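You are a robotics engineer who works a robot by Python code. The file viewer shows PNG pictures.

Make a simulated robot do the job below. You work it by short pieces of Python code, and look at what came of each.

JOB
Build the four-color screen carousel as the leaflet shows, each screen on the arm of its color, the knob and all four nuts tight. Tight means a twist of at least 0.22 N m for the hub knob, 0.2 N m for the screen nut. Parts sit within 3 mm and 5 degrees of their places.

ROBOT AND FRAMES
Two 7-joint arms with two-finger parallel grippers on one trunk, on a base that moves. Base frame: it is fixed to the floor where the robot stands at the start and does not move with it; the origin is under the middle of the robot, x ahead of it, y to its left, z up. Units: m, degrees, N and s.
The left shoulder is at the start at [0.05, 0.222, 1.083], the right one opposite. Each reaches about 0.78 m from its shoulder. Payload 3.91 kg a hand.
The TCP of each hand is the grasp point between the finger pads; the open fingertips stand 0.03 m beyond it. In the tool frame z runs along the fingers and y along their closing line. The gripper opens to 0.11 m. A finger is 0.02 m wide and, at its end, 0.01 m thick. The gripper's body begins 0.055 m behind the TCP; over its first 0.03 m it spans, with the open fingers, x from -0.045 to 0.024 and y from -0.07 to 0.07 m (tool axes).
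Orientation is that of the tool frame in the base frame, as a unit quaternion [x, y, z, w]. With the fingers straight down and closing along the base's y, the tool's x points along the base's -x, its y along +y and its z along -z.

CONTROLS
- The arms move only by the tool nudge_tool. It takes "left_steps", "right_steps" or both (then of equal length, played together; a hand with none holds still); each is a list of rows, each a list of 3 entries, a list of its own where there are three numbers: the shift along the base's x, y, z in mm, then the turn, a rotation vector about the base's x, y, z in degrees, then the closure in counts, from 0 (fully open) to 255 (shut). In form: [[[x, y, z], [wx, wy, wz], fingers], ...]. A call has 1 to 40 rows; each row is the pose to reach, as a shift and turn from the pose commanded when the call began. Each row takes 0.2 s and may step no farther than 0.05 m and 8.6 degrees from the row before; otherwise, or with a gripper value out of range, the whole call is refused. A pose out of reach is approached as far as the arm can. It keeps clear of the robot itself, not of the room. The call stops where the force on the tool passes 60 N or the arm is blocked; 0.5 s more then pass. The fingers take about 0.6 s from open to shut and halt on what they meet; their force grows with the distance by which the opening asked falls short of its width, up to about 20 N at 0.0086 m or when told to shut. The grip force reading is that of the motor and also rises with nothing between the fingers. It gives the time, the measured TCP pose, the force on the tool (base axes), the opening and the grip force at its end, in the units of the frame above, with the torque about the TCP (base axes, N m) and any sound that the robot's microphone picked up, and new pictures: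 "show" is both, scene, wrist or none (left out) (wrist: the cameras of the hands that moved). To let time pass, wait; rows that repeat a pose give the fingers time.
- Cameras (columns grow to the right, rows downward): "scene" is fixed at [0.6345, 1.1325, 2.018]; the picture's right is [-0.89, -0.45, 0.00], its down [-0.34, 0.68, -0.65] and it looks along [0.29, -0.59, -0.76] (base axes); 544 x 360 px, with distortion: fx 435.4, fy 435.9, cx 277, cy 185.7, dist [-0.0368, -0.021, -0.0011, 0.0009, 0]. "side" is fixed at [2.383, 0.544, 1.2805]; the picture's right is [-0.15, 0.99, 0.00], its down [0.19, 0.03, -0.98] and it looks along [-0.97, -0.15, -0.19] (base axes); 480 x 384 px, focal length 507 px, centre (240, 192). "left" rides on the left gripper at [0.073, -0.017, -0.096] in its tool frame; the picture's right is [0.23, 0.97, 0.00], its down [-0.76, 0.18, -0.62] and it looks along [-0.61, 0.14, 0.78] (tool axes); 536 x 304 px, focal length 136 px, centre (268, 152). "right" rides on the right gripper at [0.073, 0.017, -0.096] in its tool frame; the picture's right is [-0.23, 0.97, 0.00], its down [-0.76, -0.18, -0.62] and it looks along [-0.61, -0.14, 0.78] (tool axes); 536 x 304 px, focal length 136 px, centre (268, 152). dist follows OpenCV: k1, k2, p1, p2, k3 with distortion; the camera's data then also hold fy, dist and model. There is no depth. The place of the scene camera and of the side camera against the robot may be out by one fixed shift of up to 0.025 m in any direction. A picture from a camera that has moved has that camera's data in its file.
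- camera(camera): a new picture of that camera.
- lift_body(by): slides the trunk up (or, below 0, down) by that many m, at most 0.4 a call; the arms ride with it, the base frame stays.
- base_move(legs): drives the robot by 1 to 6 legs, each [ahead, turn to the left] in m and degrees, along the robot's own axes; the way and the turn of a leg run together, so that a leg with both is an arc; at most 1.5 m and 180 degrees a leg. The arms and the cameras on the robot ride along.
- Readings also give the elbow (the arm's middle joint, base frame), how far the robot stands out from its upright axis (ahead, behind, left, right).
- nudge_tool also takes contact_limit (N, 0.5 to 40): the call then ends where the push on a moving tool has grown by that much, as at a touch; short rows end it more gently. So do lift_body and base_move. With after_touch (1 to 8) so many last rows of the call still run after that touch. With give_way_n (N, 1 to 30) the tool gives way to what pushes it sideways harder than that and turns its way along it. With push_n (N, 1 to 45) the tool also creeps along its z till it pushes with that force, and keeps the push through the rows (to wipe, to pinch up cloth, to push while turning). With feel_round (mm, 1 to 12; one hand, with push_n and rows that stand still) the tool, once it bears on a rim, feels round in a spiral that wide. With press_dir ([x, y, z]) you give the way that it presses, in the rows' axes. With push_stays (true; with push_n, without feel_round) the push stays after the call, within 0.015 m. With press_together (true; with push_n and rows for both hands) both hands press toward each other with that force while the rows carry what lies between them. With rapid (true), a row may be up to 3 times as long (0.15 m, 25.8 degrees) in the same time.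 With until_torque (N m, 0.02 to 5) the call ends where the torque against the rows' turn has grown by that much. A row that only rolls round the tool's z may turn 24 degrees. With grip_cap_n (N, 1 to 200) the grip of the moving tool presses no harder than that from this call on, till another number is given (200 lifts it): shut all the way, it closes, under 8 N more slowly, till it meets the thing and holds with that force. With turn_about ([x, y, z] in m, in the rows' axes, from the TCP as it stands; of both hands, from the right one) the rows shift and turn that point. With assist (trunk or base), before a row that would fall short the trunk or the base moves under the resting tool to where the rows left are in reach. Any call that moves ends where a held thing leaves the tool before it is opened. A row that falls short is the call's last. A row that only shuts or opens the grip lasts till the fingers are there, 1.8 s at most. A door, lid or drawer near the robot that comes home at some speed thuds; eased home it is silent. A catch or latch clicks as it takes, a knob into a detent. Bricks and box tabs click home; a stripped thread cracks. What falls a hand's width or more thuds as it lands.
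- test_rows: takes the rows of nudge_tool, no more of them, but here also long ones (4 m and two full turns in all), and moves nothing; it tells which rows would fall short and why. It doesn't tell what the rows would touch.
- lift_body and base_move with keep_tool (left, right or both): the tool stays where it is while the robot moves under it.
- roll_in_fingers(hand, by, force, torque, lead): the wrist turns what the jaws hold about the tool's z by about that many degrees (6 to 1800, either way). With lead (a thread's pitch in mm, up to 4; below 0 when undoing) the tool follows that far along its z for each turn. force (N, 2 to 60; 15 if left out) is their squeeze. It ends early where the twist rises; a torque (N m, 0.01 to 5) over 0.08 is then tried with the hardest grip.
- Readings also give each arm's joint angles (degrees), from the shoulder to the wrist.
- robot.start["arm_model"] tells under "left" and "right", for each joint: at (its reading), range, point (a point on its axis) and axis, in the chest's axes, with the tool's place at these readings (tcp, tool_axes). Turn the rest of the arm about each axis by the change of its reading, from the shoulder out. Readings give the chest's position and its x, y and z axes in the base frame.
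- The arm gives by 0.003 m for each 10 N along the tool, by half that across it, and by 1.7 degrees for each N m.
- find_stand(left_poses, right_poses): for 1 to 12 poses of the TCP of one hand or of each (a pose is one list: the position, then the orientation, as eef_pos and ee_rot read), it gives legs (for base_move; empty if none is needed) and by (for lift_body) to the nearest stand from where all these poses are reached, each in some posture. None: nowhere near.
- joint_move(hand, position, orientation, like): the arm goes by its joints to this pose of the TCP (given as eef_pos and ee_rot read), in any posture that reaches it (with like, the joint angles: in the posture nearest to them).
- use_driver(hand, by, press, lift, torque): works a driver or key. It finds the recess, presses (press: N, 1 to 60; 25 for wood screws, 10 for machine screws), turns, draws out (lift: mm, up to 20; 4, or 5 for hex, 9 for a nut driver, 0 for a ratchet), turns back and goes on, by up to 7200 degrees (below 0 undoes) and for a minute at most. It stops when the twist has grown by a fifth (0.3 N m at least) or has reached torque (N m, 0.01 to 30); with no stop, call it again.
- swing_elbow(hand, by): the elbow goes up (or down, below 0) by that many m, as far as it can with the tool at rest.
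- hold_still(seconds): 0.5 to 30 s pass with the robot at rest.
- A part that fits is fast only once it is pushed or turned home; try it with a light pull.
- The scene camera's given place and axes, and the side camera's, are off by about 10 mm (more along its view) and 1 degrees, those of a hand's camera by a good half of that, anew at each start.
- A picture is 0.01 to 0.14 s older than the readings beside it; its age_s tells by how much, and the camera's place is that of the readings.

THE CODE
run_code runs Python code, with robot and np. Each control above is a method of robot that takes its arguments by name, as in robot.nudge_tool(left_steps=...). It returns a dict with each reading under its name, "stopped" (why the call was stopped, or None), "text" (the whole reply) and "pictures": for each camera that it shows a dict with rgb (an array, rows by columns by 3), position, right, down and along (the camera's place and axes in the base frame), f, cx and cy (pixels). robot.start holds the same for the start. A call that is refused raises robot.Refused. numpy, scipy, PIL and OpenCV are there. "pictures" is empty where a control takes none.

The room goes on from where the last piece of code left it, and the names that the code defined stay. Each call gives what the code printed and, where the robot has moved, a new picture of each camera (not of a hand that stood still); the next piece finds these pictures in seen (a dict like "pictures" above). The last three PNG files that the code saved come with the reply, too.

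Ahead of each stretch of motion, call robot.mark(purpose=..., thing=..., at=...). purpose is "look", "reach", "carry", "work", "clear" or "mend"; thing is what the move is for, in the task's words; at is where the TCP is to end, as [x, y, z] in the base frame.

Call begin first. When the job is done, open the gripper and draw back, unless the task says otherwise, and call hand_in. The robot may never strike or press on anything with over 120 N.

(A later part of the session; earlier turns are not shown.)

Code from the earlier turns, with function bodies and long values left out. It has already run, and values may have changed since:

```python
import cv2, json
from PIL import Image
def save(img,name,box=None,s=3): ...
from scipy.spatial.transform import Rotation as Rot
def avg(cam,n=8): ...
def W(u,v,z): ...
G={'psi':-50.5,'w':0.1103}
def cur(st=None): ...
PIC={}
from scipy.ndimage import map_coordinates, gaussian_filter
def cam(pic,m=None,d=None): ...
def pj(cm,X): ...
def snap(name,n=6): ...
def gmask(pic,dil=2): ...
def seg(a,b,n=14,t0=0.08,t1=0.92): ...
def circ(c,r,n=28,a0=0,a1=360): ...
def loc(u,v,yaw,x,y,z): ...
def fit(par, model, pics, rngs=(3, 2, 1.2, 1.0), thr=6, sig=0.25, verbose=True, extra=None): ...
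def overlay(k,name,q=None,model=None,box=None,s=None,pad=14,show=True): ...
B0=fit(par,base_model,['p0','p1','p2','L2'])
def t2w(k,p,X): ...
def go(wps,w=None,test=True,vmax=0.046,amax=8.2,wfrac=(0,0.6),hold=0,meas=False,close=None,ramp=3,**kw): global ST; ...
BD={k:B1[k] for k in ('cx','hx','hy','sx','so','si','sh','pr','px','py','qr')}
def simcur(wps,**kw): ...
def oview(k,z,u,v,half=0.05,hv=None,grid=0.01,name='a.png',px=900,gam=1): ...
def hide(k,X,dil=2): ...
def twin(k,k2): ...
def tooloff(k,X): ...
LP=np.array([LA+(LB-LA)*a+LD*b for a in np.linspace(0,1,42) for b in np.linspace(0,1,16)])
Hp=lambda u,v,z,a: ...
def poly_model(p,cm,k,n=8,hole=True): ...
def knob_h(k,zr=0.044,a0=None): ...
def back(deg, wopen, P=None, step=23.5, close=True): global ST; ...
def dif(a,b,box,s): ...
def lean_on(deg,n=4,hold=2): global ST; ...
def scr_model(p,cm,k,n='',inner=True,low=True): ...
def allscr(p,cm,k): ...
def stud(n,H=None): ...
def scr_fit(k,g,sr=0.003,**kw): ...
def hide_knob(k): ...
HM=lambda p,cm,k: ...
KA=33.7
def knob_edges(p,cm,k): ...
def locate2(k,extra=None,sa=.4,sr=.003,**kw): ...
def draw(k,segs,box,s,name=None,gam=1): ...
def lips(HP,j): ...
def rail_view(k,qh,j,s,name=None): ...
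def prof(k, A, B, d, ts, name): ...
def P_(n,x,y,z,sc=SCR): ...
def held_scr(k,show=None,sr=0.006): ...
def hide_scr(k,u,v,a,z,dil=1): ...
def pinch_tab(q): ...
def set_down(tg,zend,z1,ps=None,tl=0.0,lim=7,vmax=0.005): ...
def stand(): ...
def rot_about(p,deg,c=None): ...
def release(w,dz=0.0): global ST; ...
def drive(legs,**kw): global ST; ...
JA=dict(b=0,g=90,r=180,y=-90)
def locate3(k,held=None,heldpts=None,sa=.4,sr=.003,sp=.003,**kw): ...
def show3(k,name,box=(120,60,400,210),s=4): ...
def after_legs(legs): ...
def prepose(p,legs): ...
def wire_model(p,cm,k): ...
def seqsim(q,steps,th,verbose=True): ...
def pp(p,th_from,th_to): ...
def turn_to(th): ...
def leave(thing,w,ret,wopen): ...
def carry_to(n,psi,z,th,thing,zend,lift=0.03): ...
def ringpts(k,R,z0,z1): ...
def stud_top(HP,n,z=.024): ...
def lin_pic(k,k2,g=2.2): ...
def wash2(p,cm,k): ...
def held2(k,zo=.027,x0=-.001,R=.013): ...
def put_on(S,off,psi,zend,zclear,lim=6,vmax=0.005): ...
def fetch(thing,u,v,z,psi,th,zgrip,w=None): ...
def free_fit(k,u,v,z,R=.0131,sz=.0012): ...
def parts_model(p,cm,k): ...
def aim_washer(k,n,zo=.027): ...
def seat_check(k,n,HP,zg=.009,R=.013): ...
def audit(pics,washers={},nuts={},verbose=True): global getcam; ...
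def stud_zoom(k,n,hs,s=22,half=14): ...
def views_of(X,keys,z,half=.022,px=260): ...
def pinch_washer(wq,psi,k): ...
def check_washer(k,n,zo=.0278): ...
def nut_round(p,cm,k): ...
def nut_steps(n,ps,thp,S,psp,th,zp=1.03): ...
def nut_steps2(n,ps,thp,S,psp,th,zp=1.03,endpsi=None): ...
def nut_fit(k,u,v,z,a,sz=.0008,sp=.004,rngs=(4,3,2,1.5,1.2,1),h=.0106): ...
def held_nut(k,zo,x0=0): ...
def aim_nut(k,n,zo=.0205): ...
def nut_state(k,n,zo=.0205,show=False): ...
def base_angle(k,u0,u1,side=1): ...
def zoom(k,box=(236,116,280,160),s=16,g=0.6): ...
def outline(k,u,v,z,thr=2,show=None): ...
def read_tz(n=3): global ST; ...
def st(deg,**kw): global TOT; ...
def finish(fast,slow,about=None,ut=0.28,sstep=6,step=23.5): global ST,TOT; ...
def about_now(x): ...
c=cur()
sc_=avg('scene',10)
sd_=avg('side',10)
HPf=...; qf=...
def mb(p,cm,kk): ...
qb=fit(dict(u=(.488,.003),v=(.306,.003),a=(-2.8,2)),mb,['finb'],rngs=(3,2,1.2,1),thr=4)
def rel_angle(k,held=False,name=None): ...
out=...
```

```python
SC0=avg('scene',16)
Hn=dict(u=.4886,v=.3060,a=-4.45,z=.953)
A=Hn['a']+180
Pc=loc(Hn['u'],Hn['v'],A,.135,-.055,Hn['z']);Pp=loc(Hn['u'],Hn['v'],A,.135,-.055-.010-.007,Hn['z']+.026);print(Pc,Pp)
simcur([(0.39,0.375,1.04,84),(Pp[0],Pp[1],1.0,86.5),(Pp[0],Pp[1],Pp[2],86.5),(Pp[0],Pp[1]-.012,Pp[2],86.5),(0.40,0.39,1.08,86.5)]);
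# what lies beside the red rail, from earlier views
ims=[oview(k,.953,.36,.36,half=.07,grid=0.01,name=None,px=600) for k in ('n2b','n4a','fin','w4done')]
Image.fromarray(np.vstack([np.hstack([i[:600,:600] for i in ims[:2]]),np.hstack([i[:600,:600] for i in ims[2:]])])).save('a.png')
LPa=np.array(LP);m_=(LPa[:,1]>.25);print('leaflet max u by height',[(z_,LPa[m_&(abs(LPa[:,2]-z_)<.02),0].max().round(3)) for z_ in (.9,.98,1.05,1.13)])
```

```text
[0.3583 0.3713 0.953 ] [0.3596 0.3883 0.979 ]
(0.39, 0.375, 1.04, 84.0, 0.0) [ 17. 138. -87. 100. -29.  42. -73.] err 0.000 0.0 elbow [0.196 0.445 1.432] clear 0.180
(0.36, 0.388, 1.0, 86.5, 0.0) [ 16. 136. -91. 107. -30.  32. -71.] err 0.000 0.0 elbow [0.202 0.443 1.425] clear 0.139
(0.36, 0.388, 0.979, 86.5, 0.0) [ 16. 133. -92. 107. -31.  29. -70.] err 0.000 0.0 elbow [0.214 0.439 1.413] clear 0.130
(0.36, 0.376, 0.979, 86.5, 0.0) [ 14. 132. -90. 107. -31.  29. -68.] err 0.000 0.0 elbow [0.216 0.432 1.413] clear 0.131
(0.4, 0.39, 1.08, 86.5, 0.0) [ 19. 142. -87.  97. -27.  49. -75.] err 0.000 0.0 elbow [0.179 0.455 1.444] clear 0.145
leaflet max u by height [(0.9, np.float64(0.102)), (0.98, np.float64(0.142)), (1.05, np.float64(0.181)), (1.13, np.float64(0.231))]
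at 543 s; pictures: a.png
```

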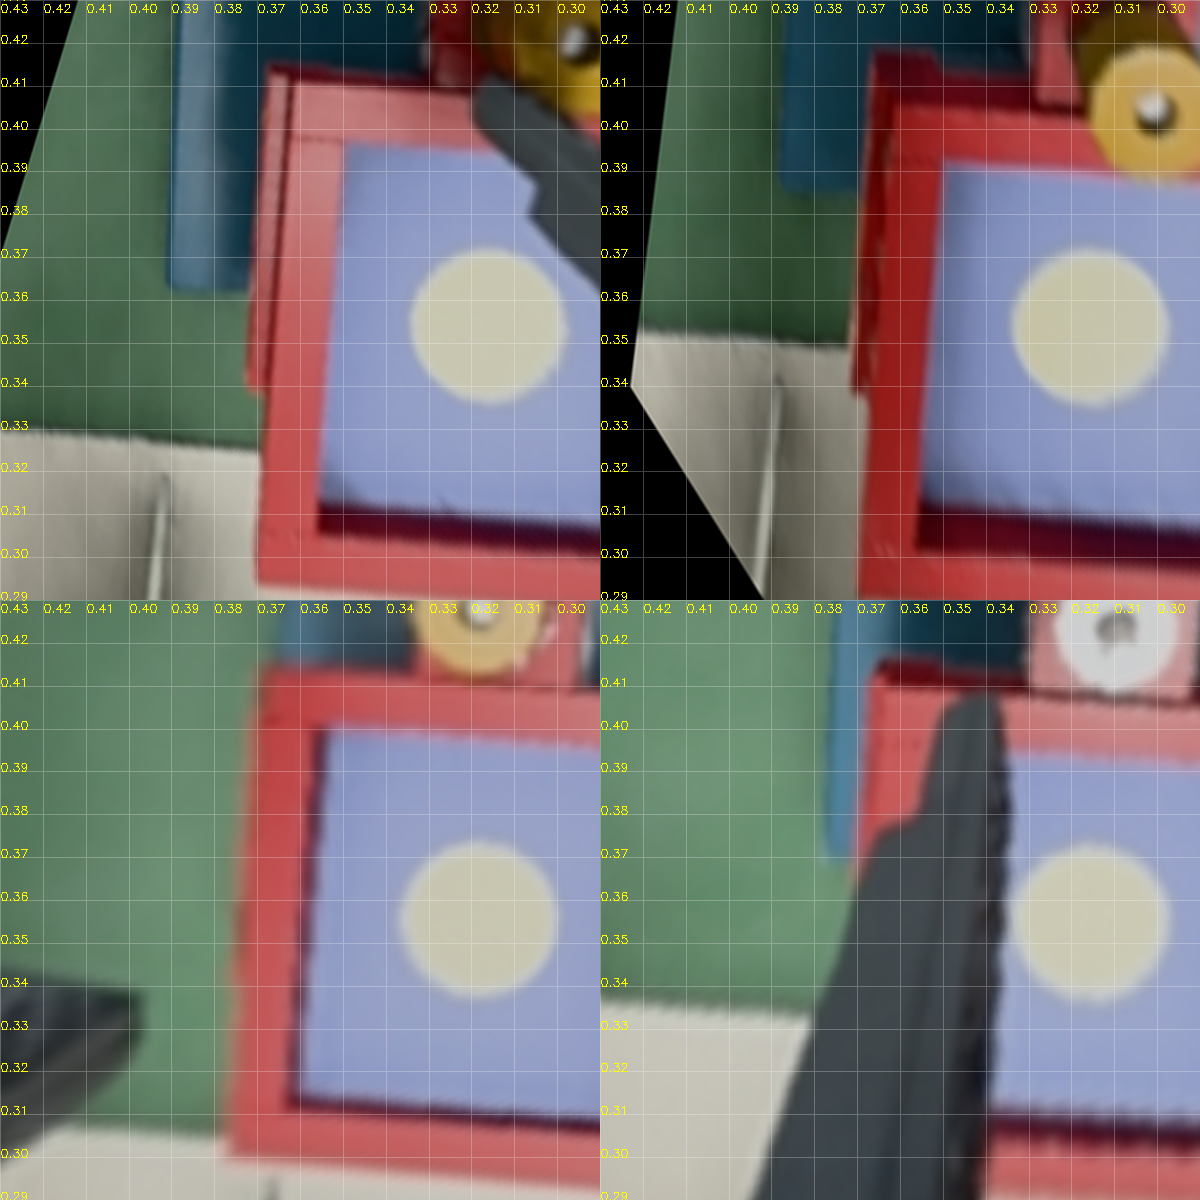

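```python
robot.mark(purpose='mend',thing='hub',at=list(W(Pp[0],Pp[1]-.012,Pp[2])))
r=go([(0.385,0.378,1.055,84),(Pp[0],Pp[1],1.01,86),(Pp[0],Pp[1],Pp[2],86)],w=0.0,wfrac=(0,.55),vmax=0.035)
snap('z0',n=12);rel_angle('z0',False,'a.png')
```

```text
t 544.7 pose [0.3604 0.3894 0.9788] [85.81 -0.16  0.2 ] F [0.5 0.2 0.3] M [-0.002  0.036 -0.02 ] open 0.0 grip 16.1
   q [17.4, 132.5, -93.0, 106.3, -31.7, 29.7, -70.5] elbow [0.212 0.44  1.41 ] chest z 1.2335
   err mm [ 0.8  1.1 -0.2] rows 7
z0 hub -4.76 base -1.18 rel -3.57 n [0, 22, 0, 0] d [0. 1. 0. 0.] scr dy [0.  0.6 0.2 0. ] da [ 0.   0.1 -0.1  0. ]
at 545 s; pictures: scene, left, side, b.png, a.png
```

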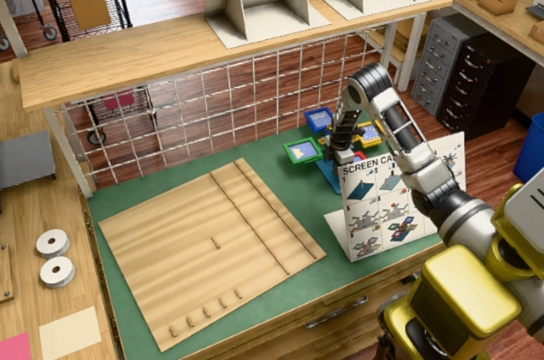

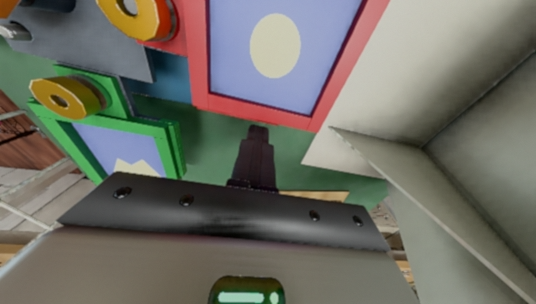

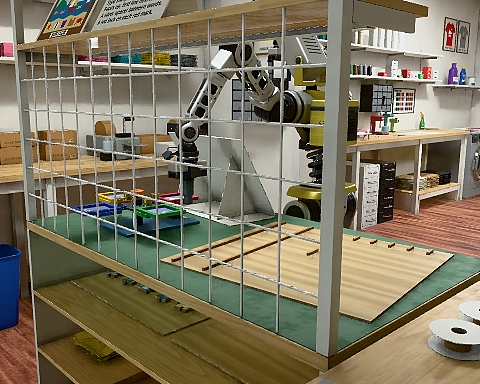

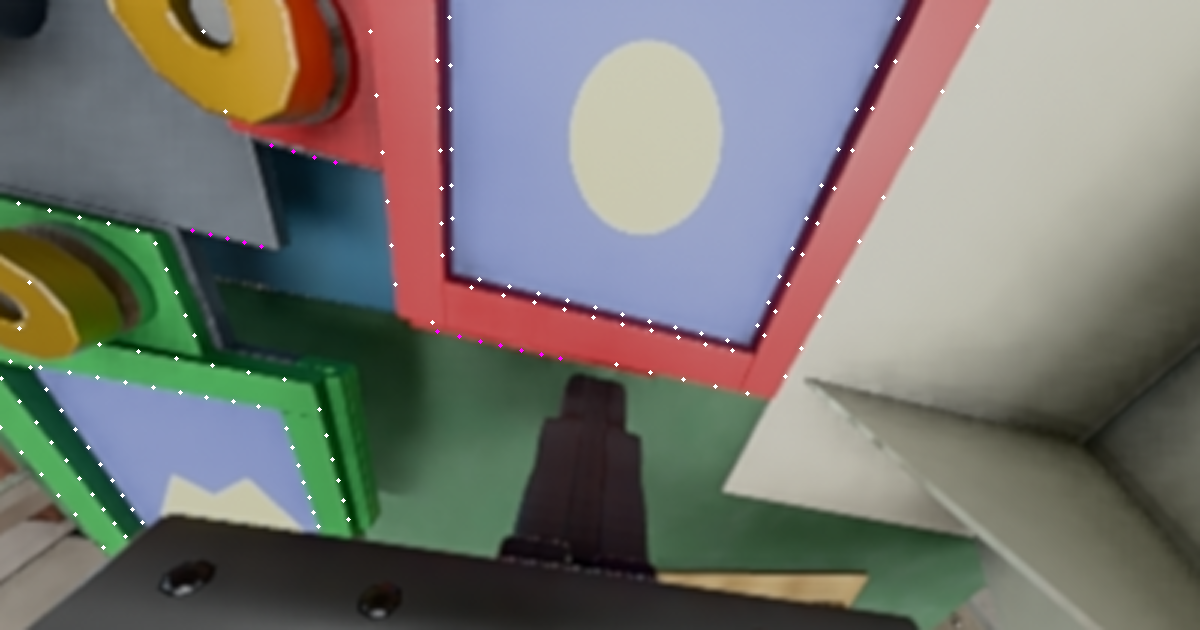

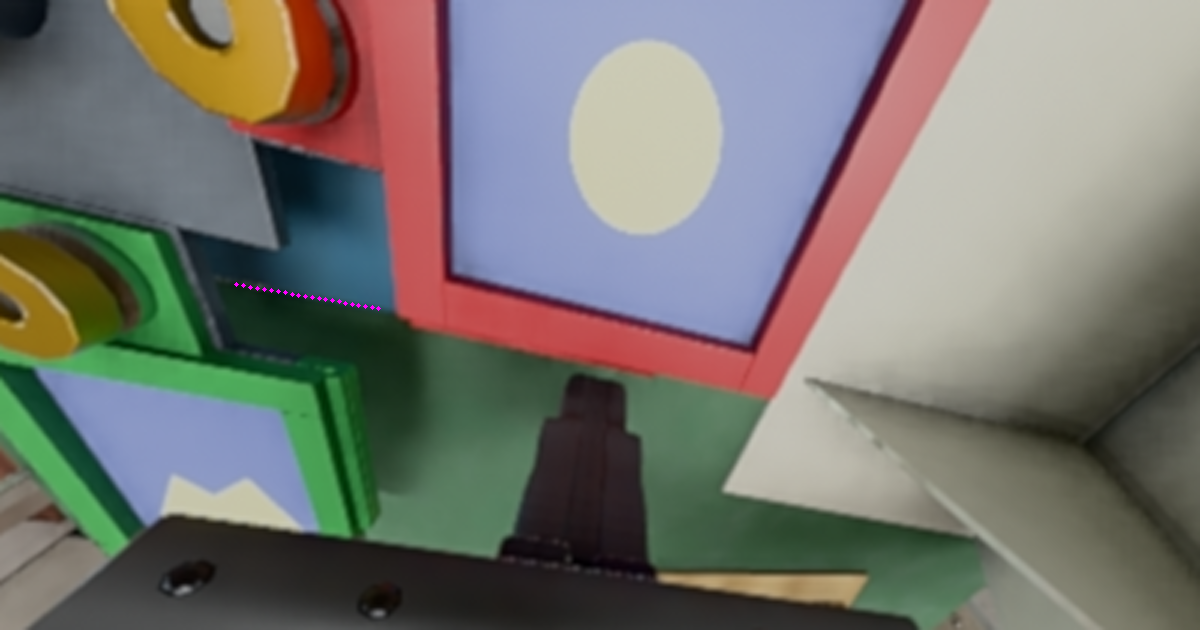

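```python
qz,HPz=locate3('z0',sp=.003,sa=1.0,rngs=(3,2,1.2,1),verbose=False)
print(np.round([qz[x] for x in('u','v','z','a','rx','ry')],4))
for x in(.125,.135,.145):
    P_=HPz(*Rot.from_euler('z',180,degrees=True).apply([x,-.055,.004]));print('rail lip in tool',tooloff('z0',P_).round(4))
cm=cam(PIC['z0'])
im=cv2.resize(PIC['z0']['rgb'][110:165,230:290],None,fx=14,fy=14,interpolation=cv2.INTER_CUBIC)
for xx,col in((.010,(255,255,0)),(.006,(0,255,255))):
    X=t2w('z0',{},np.array([[xx,y,z] for y in(-.01,0,.01) for z in (.03,.026,.022,.016,.01)]))
    for x,y in pj(cm,X): cv2.circle(im,(int((x-230+.5)*14),int((y-110+.5)*14)),3,col,-1)
Image.fromarray(im).save('a.png')
SC0=avg('scene',20);SD0=avg('side',20)
```

```text
[ 0.4879  0.3064  0.9528 -4.7559  0.0011 -0.0037]
rail lip in tool [ 0.0171 -0.0088  0.0224]
rail lip in tool [0.017  0.0012 0.0225]
rail lip in tool [0.0169 0.0112 0.0225]
at 545 s; pictures: a.png
```

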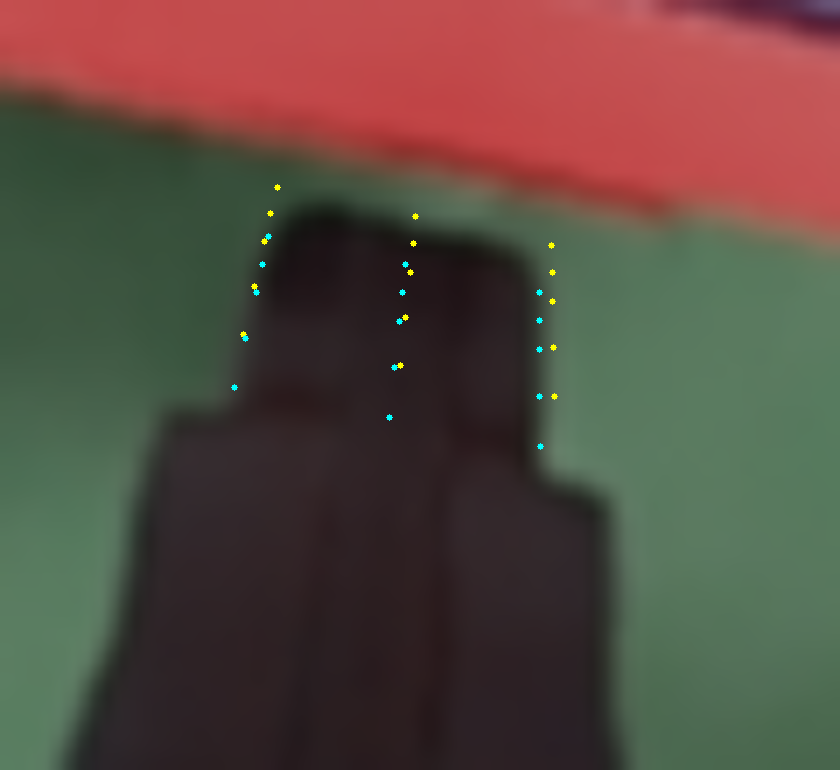

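```python
c=cur();d=np.array([np.cos(np.radians(265.5)),np.sin(np.radians(265.5))])*0.0118
r=go([(c[0]+d[0],c[1]+d[1],c[2],c[3],c[4],c[5])],meas=True,vmax=0.003,ramp=2,contact_limit=6,hold=1)
snap('z1',n=12);rel_angle('z1',False,'a.png')
SC1=avg('scene',20);SD1=avg('side',20)
def flick(a,b,box,s=8):
    x0,y0,x1,y1=box;A_=a['rgbf'][y0:y1,x0:x1];B_=b['rgbf'][y0:y1,x0:x1]
    return np.hstack([cv2.resize(np.clip(x,0,255).astype(np.uint8),None,fx=s,fy=s,interpolation=cv2.INTER_CUBIC) for x in (B_,128+2*(B_-A_))])
Image.fromarray(flick(SC0,SC1,(275,95,395,200),6)).save('b.png');Image.fromarray(flick(SD0,SD1,(60,170,215,250),5)).save('c.png')
```

```text
t 546.4 pose [0.3576 0.3776 0.9777] [85.81 -0.01  0.26] F [-0.9  2.3 -0.1] M [0.043 0.058 0.01 ] open 0.0 grip 15.4
   q [15.3, 132.2, -90.4, 106.9, -32.0, 29.4, -68.3] elbow [0.214 0.433 1.41 ] chest z 1.2334
   err mm [-1.9  0.  -1.1] rows 6
z1 hub -3.45 base -1.54 rel -1.91 n [0, 21, 0, 0] d [0.  0.7 0.  0. ] scr dy [0.  0.1 0.1 0. ] da [ 0.   -0.07  0.06  0.  ]
at 546 s; pictures: scene, left, side, a.png, b.png, c.png
```

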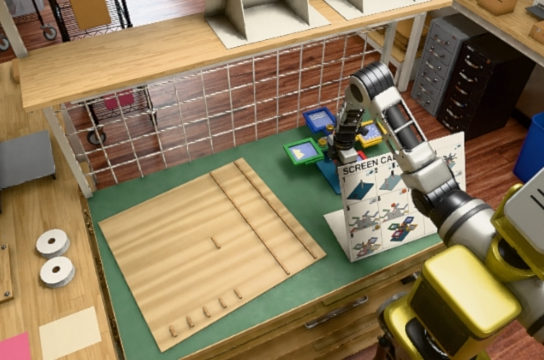

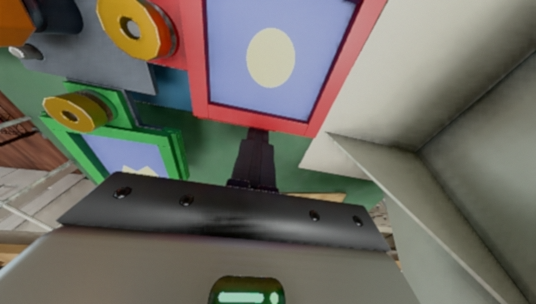

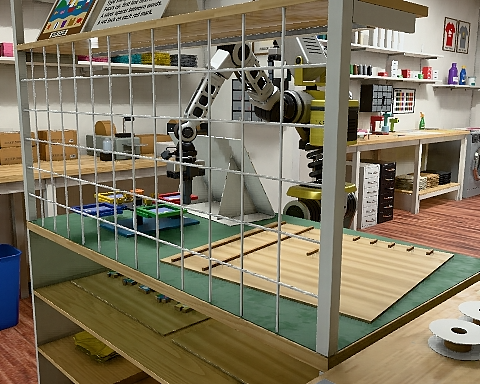

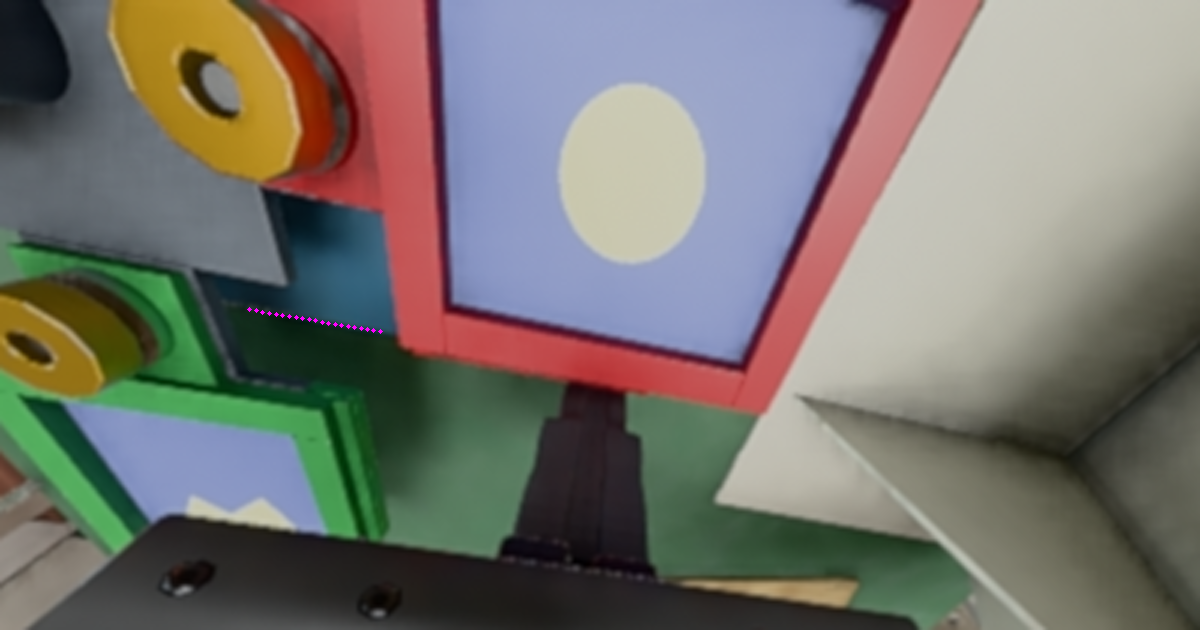

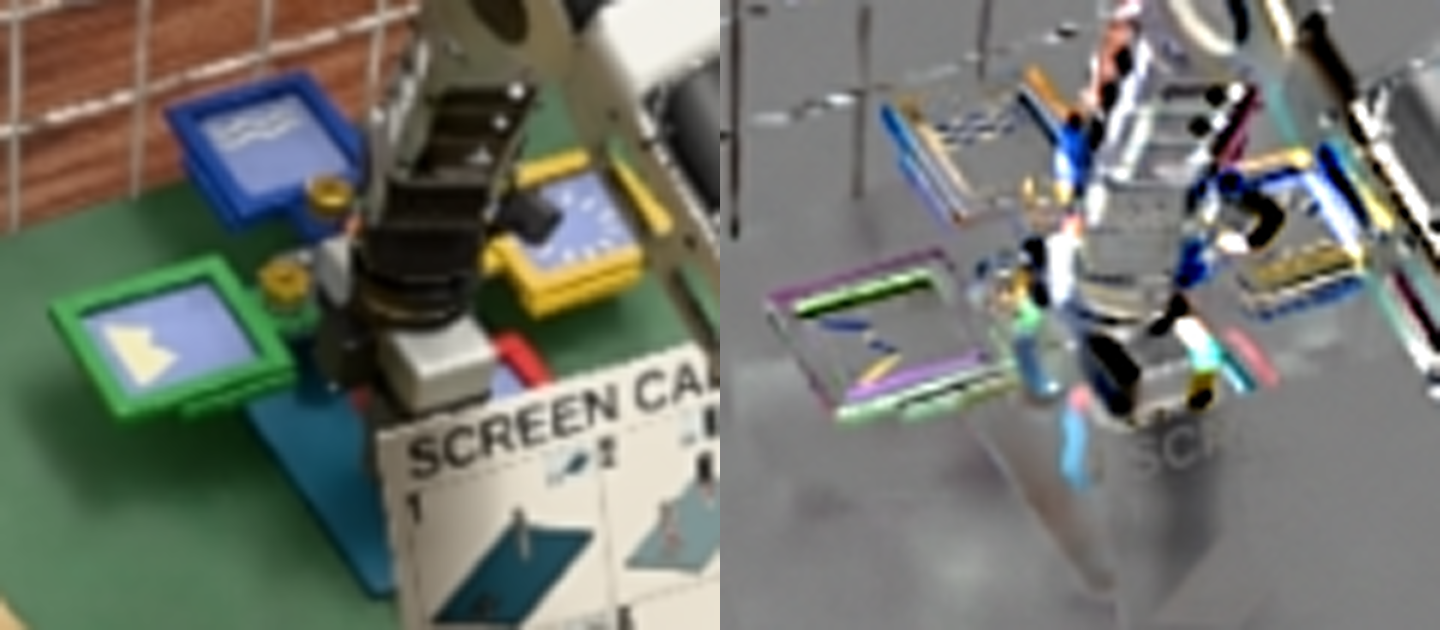

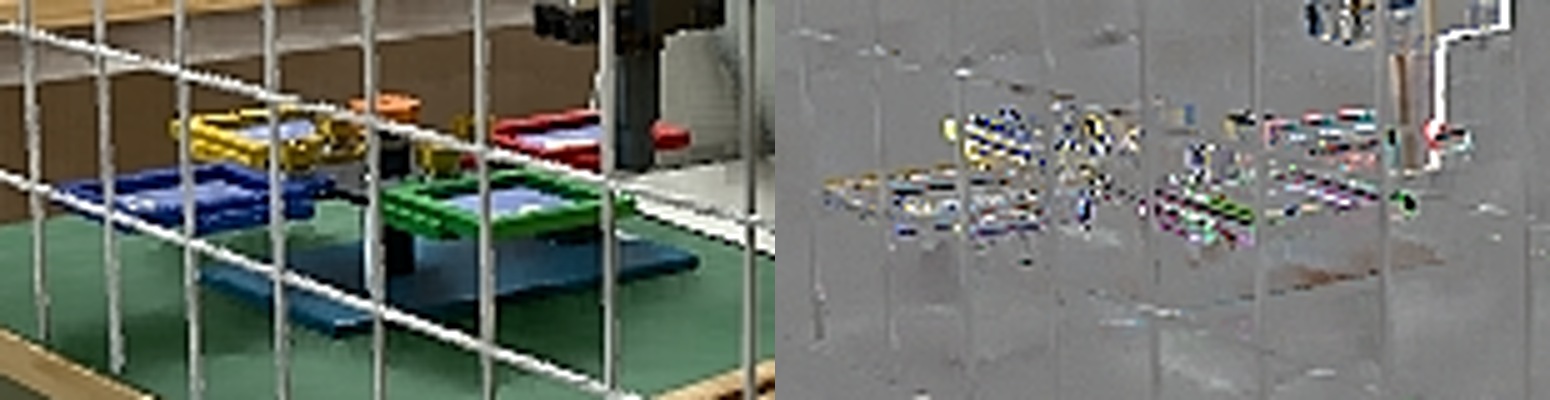

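```python
def scproj(pic,X):
    P=np.array([W(*x) for x in np.atleast_2d(X)])-np.array(pic['position']);z=P@np.array(pic['along'])
    return np.stack([P@np.array(pic['right'])/z*pic['f']+pic['cx'],P@np.array(pic['down'])/z*pic['f']+pic['cy']],1)
def hub_turn(a,b):
    out=[]
    for n,obs in (('g',(302.5,151.5)),('b',(320.5,119.5))):
        A=-4.45+JA[n];G_=np.array([[x,y] for x in np.arange(.11,.192,.002) for y in np.arange(-.054,.054,.002)])
        X=lambda da:np.array([loc(.4886,.306,A+da,x,y,.960) for x,y in G_])
        o=np.array(obs)-scproj(a,[loc(.4886,.306,A,.133,0,.96)])[0]
        p0=scproj(a,X(0))+o;dp=scproj(a,X(1.))+o-p0
        smp=lambda pic,p:np.stack([map_coordinates(gaussian_filter(pic['rgbf'][...,c],.6),[p[:,1],p[:,0]],order=3) for c in range(3)],1)
        I0=smp(a,p0);das=np.arange(-1,3.01,.05);e=[((smp(b,p0+dp*t)-I0)**2).mean() for t in das];out.append(round(das[np.argmin(e)],2))
    return out
print('hub turned by (green, blue)',hub_turn(SC0,SC1))
```

```text
hub turned by (green, blue) [np.float64(1.6), np.float64(1.3)]
at 546 s; pictures: none, as the robot has not moved
```

```python
c=cur();robot.mark(purpose='clear',thing='hub',at=list(W(0.43,0.345,1.09)))
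r=go([(c[0]+.0006,c[1]+.008,c[2]+.003,c[3]),(c[0]+.002,c[1]+.010,1.02,c[3]),(0.385,0.375,1.062,84),(0.43,0.345,1.09,82)],w=0.11,wfrac=(.55,1),vmax=0.035)
SC2=avg('scene',20);print('hub turned by (green, blue)',hub_turn(SC0,SC2))
snap('fin2',n=16);rel_angle('fin2',False,'a.png')
qh,HP=locate3('fin2',sp=.004,sa=1.0,rngs=(3,2,1.2,1),verbose=False);print('knob angle',round(qh['ka'],2),'hub',np.round([qh[x] for x in('u','v','z','a','rx','ry')],4),'dx',np.round([qh[n+'dx']*1000 for n in 'bgry'],1))
save(SC2['rgb'],'c.png',box=(270,90,410,200),s=7)
```

```text
t 548.2 pose [0.4309 0.3453 1.0898] [82.02 -0.21  0.09] F [-0.  -0.3  0.4] M [ 0.018  0.026 -0.02 ] open 0.1091 grip 0.0
   q [14.7, 136.4, -78.5, 87.5, -27.5, 55.2, -74.9] elbow [0.201 0.434 1.43 ] chest z 1.2337
   err mm [ 0.9  0.3 -0.2] rows 7
hub turned by (green, blue) [np.float64(2.2), np.float64(2.3)]
fin2 hub -2.58 base -2.45 rel -0.13 n [39, 31, 31, 5] d [0.2 0.9 3.  0.7] scr dy [-0.   0.4 -0.4 -0.4] da [-0.14  0.13 -0.13  0.  ]
knob angle 34.35 hub [ 0.49    0.3062  0.9526 -2.5832  0.0021 -0.0003] dx [-1.1 -0.1 -0.6  0. ]
at 548 s; pictures: scene, left, side, b.png, a.png, c.png
```

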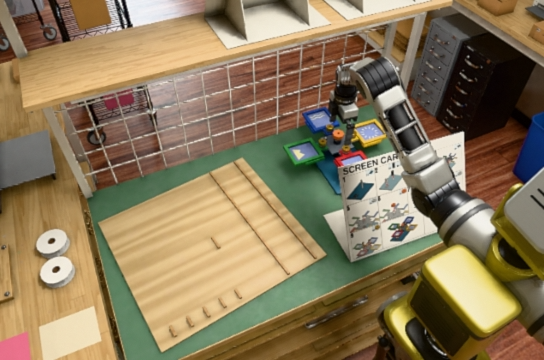

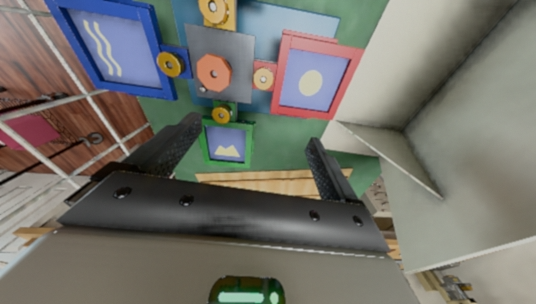

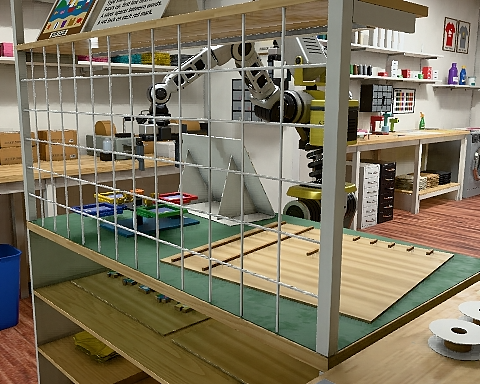

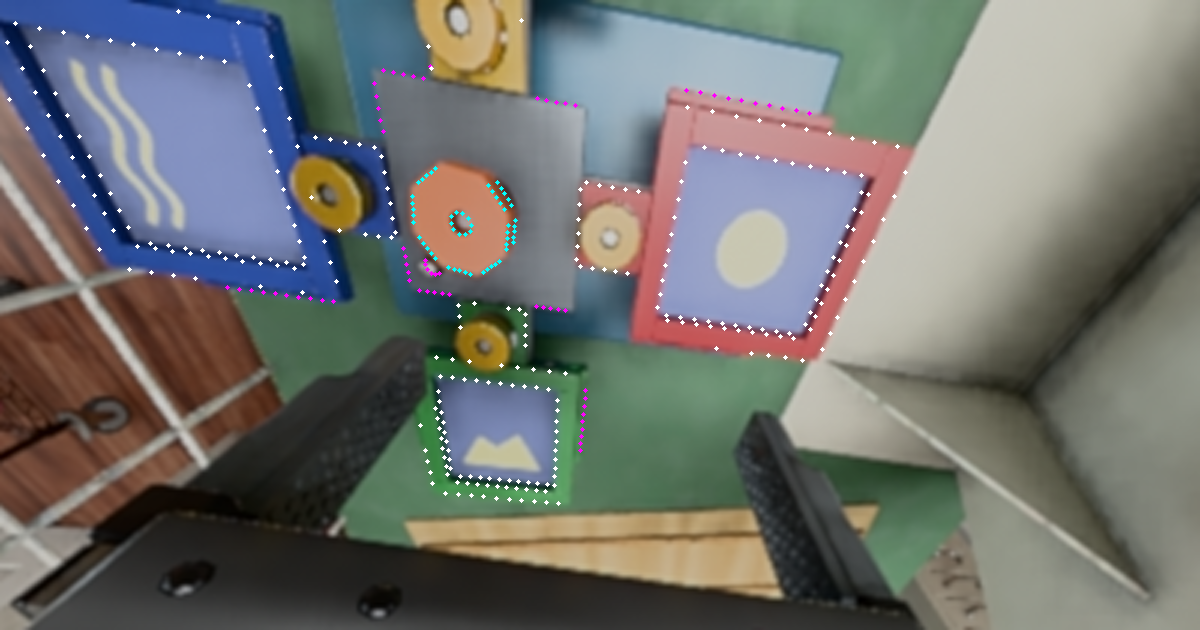

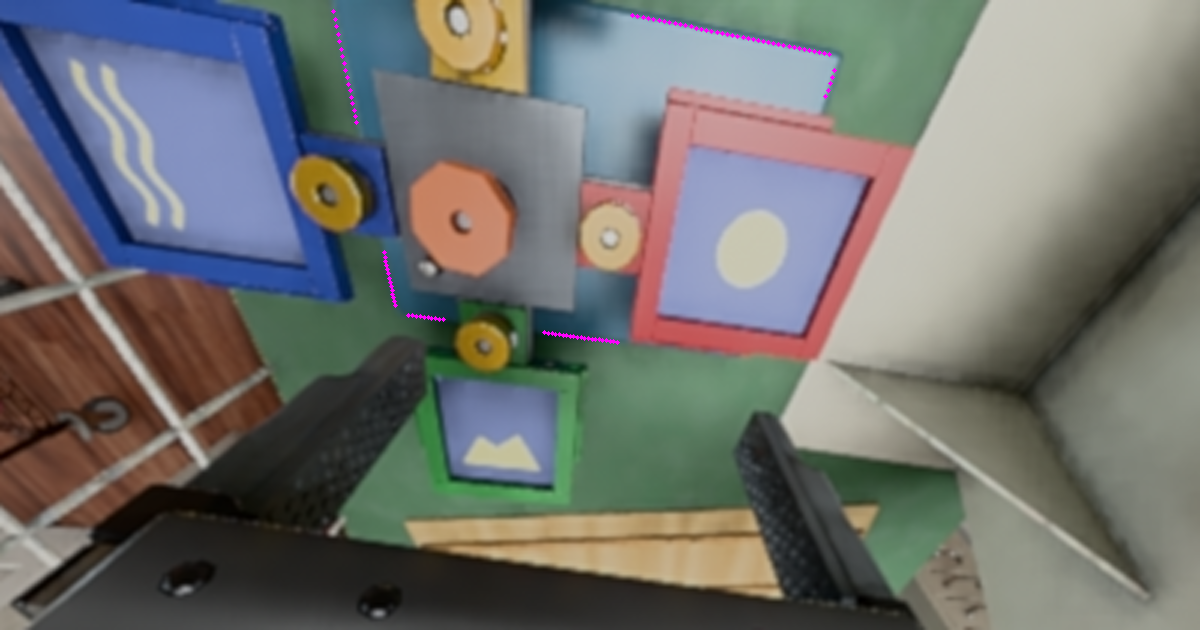

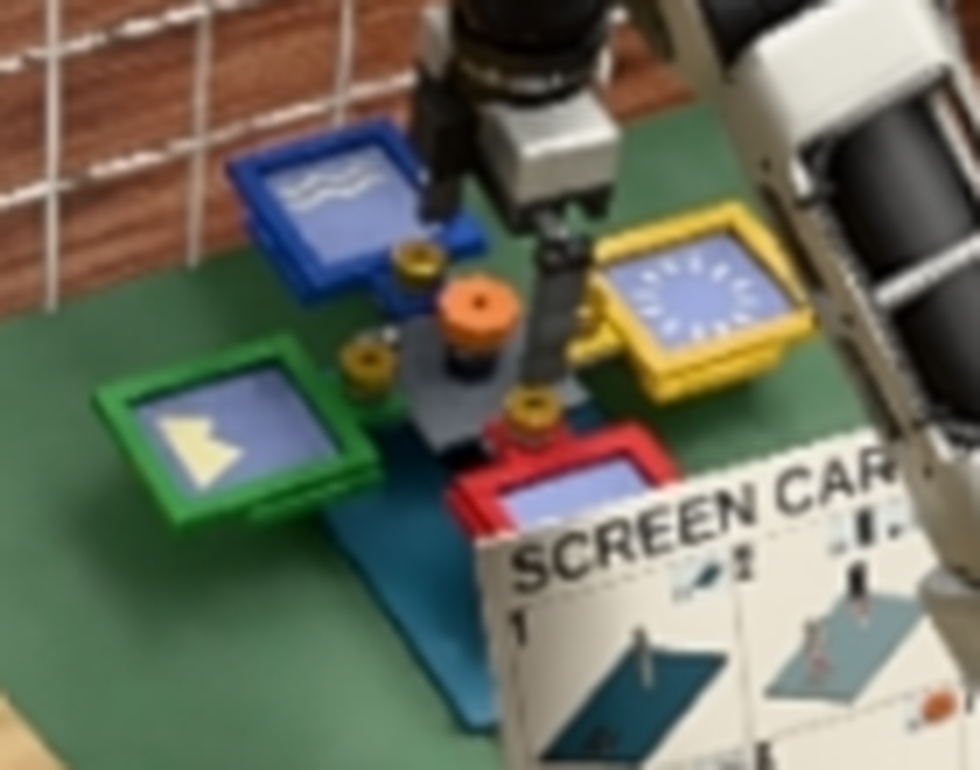

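```python
def knob_angle(k):
    qh,HP=locate3(k,sp=.004,sa=1.0,rngs=(3,2,1.2,1),verbose=False);c=HP(0,0,.0424);PIC[k+'k'].pop('vis8',None)
    q=fit(dict(u=(c[0],.001),v=(c[1],.001),z=(c[2],.0005),a=(34,6),ap=(.0185,.0003),h=(.0137,.0005),r=(.004,.0003)),lambda p,cm,kk:poly_model(p,cm,kk),[k+'k'],rngs=(2,1.5,1.2,1),thr=4,verbose=False)
    return round(q['a'],2)
r_=robot.hold_still(seconds=2);ST=r_
SC3=avg('scene',20);print('further turn',hub_turn(SC2,SC3))
snap('fin3',n=16);rel_angle('fin3')
print({k:knob_angle(k) for k in('w4done','g_done','r_done','fin','fin2','fin3')})
Image.fromarray(cv2.resize(SC3['rgb'],None,fx=2,fy=2,interpolation=cv2.INTER_CUBIC)).save('a.png')
s0=robot.start['pictures']['scene']['rgb'];Image.fromarray(cv2.resize(np.array(s0),None,fx=2,fy=2,interpolation=cv2.INTER_CUBIC)).save('b.png')
```

```text
further turn [np.float64(-0.05), np.float64(0.0)]
fin3 hub -2.57 base -2.39 rel -0.18 n [39, 31, 31, 5] d [-0.   0.7  2.9  0.8] scr dy [ 0.1  0.4 -0.5 -0.6] da [-0.27  0.1  -0.22  0.02]
{'w4done': np.float64(32.32), 'g_done': np.float64(33.24), 'r_done': np.float64(34.53), 'fin': np.float64(33.85), 'fin2': np.float64(34.99), 'fin3': np.float64(34.65)}
at 550 s; pictures: scene, side, a.png, b.png
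```

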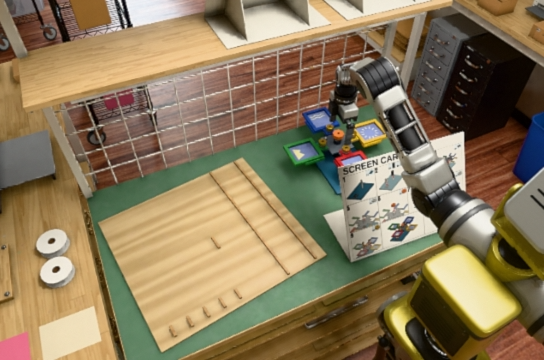

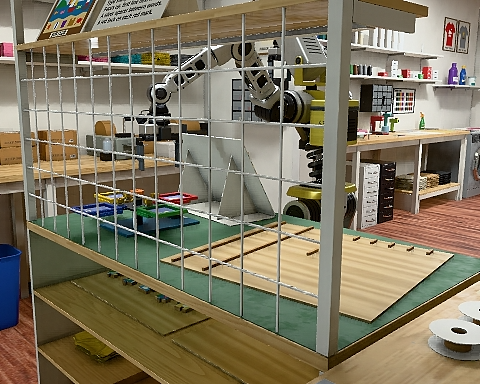

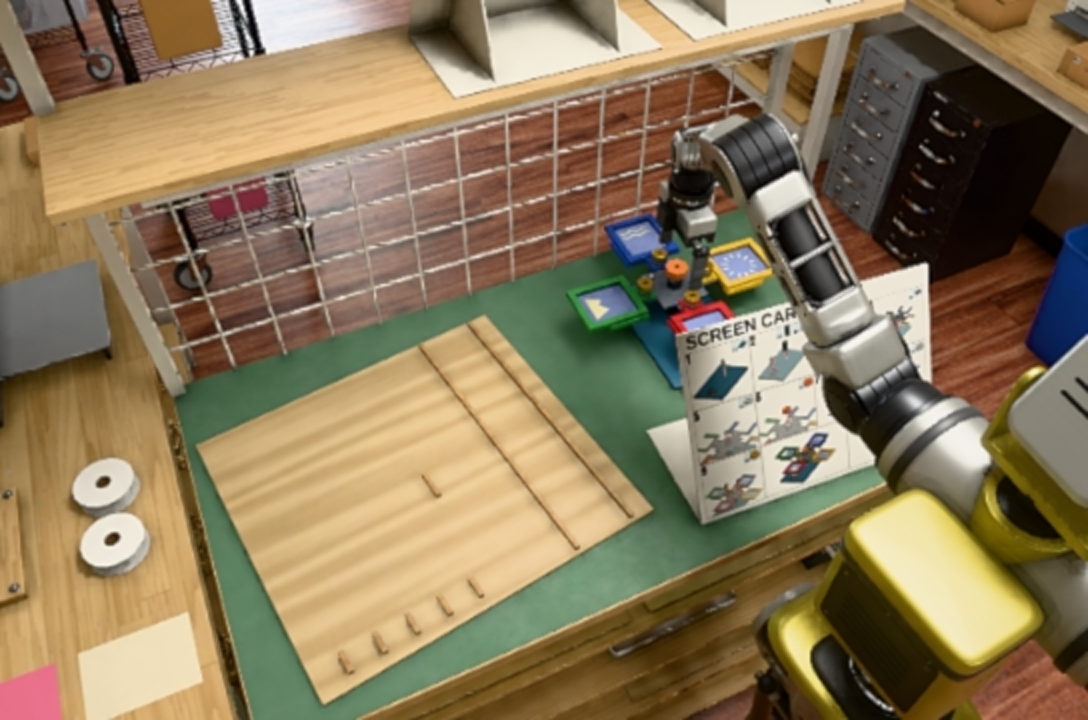

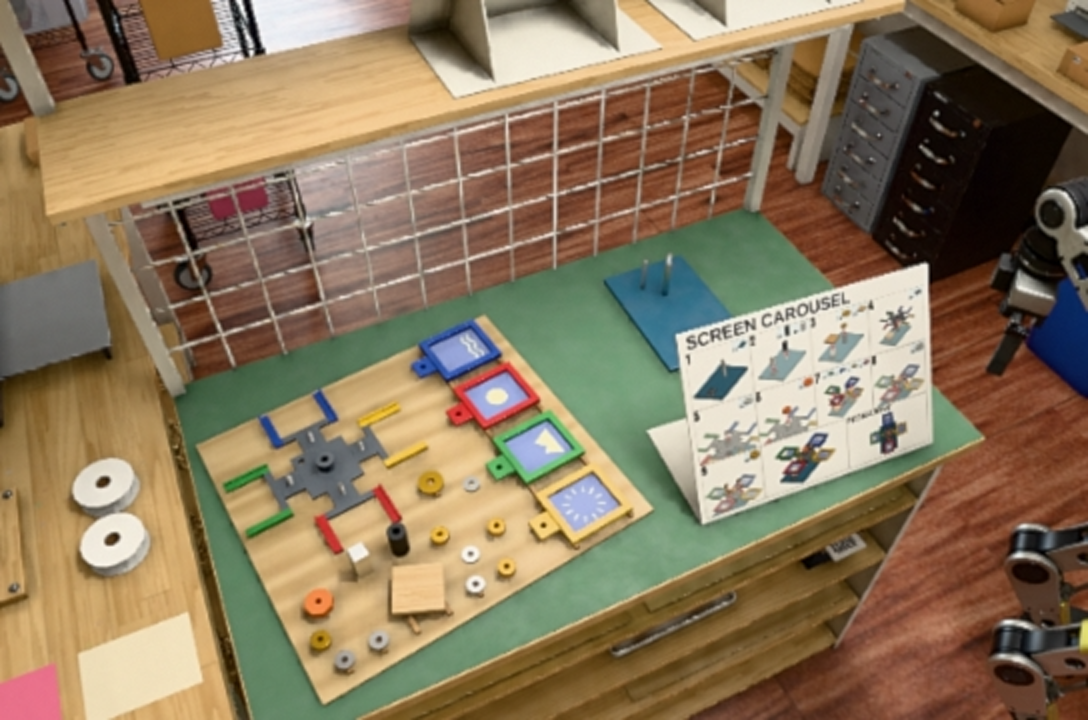

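Request:
hand_in()

```text
Handed in.
```

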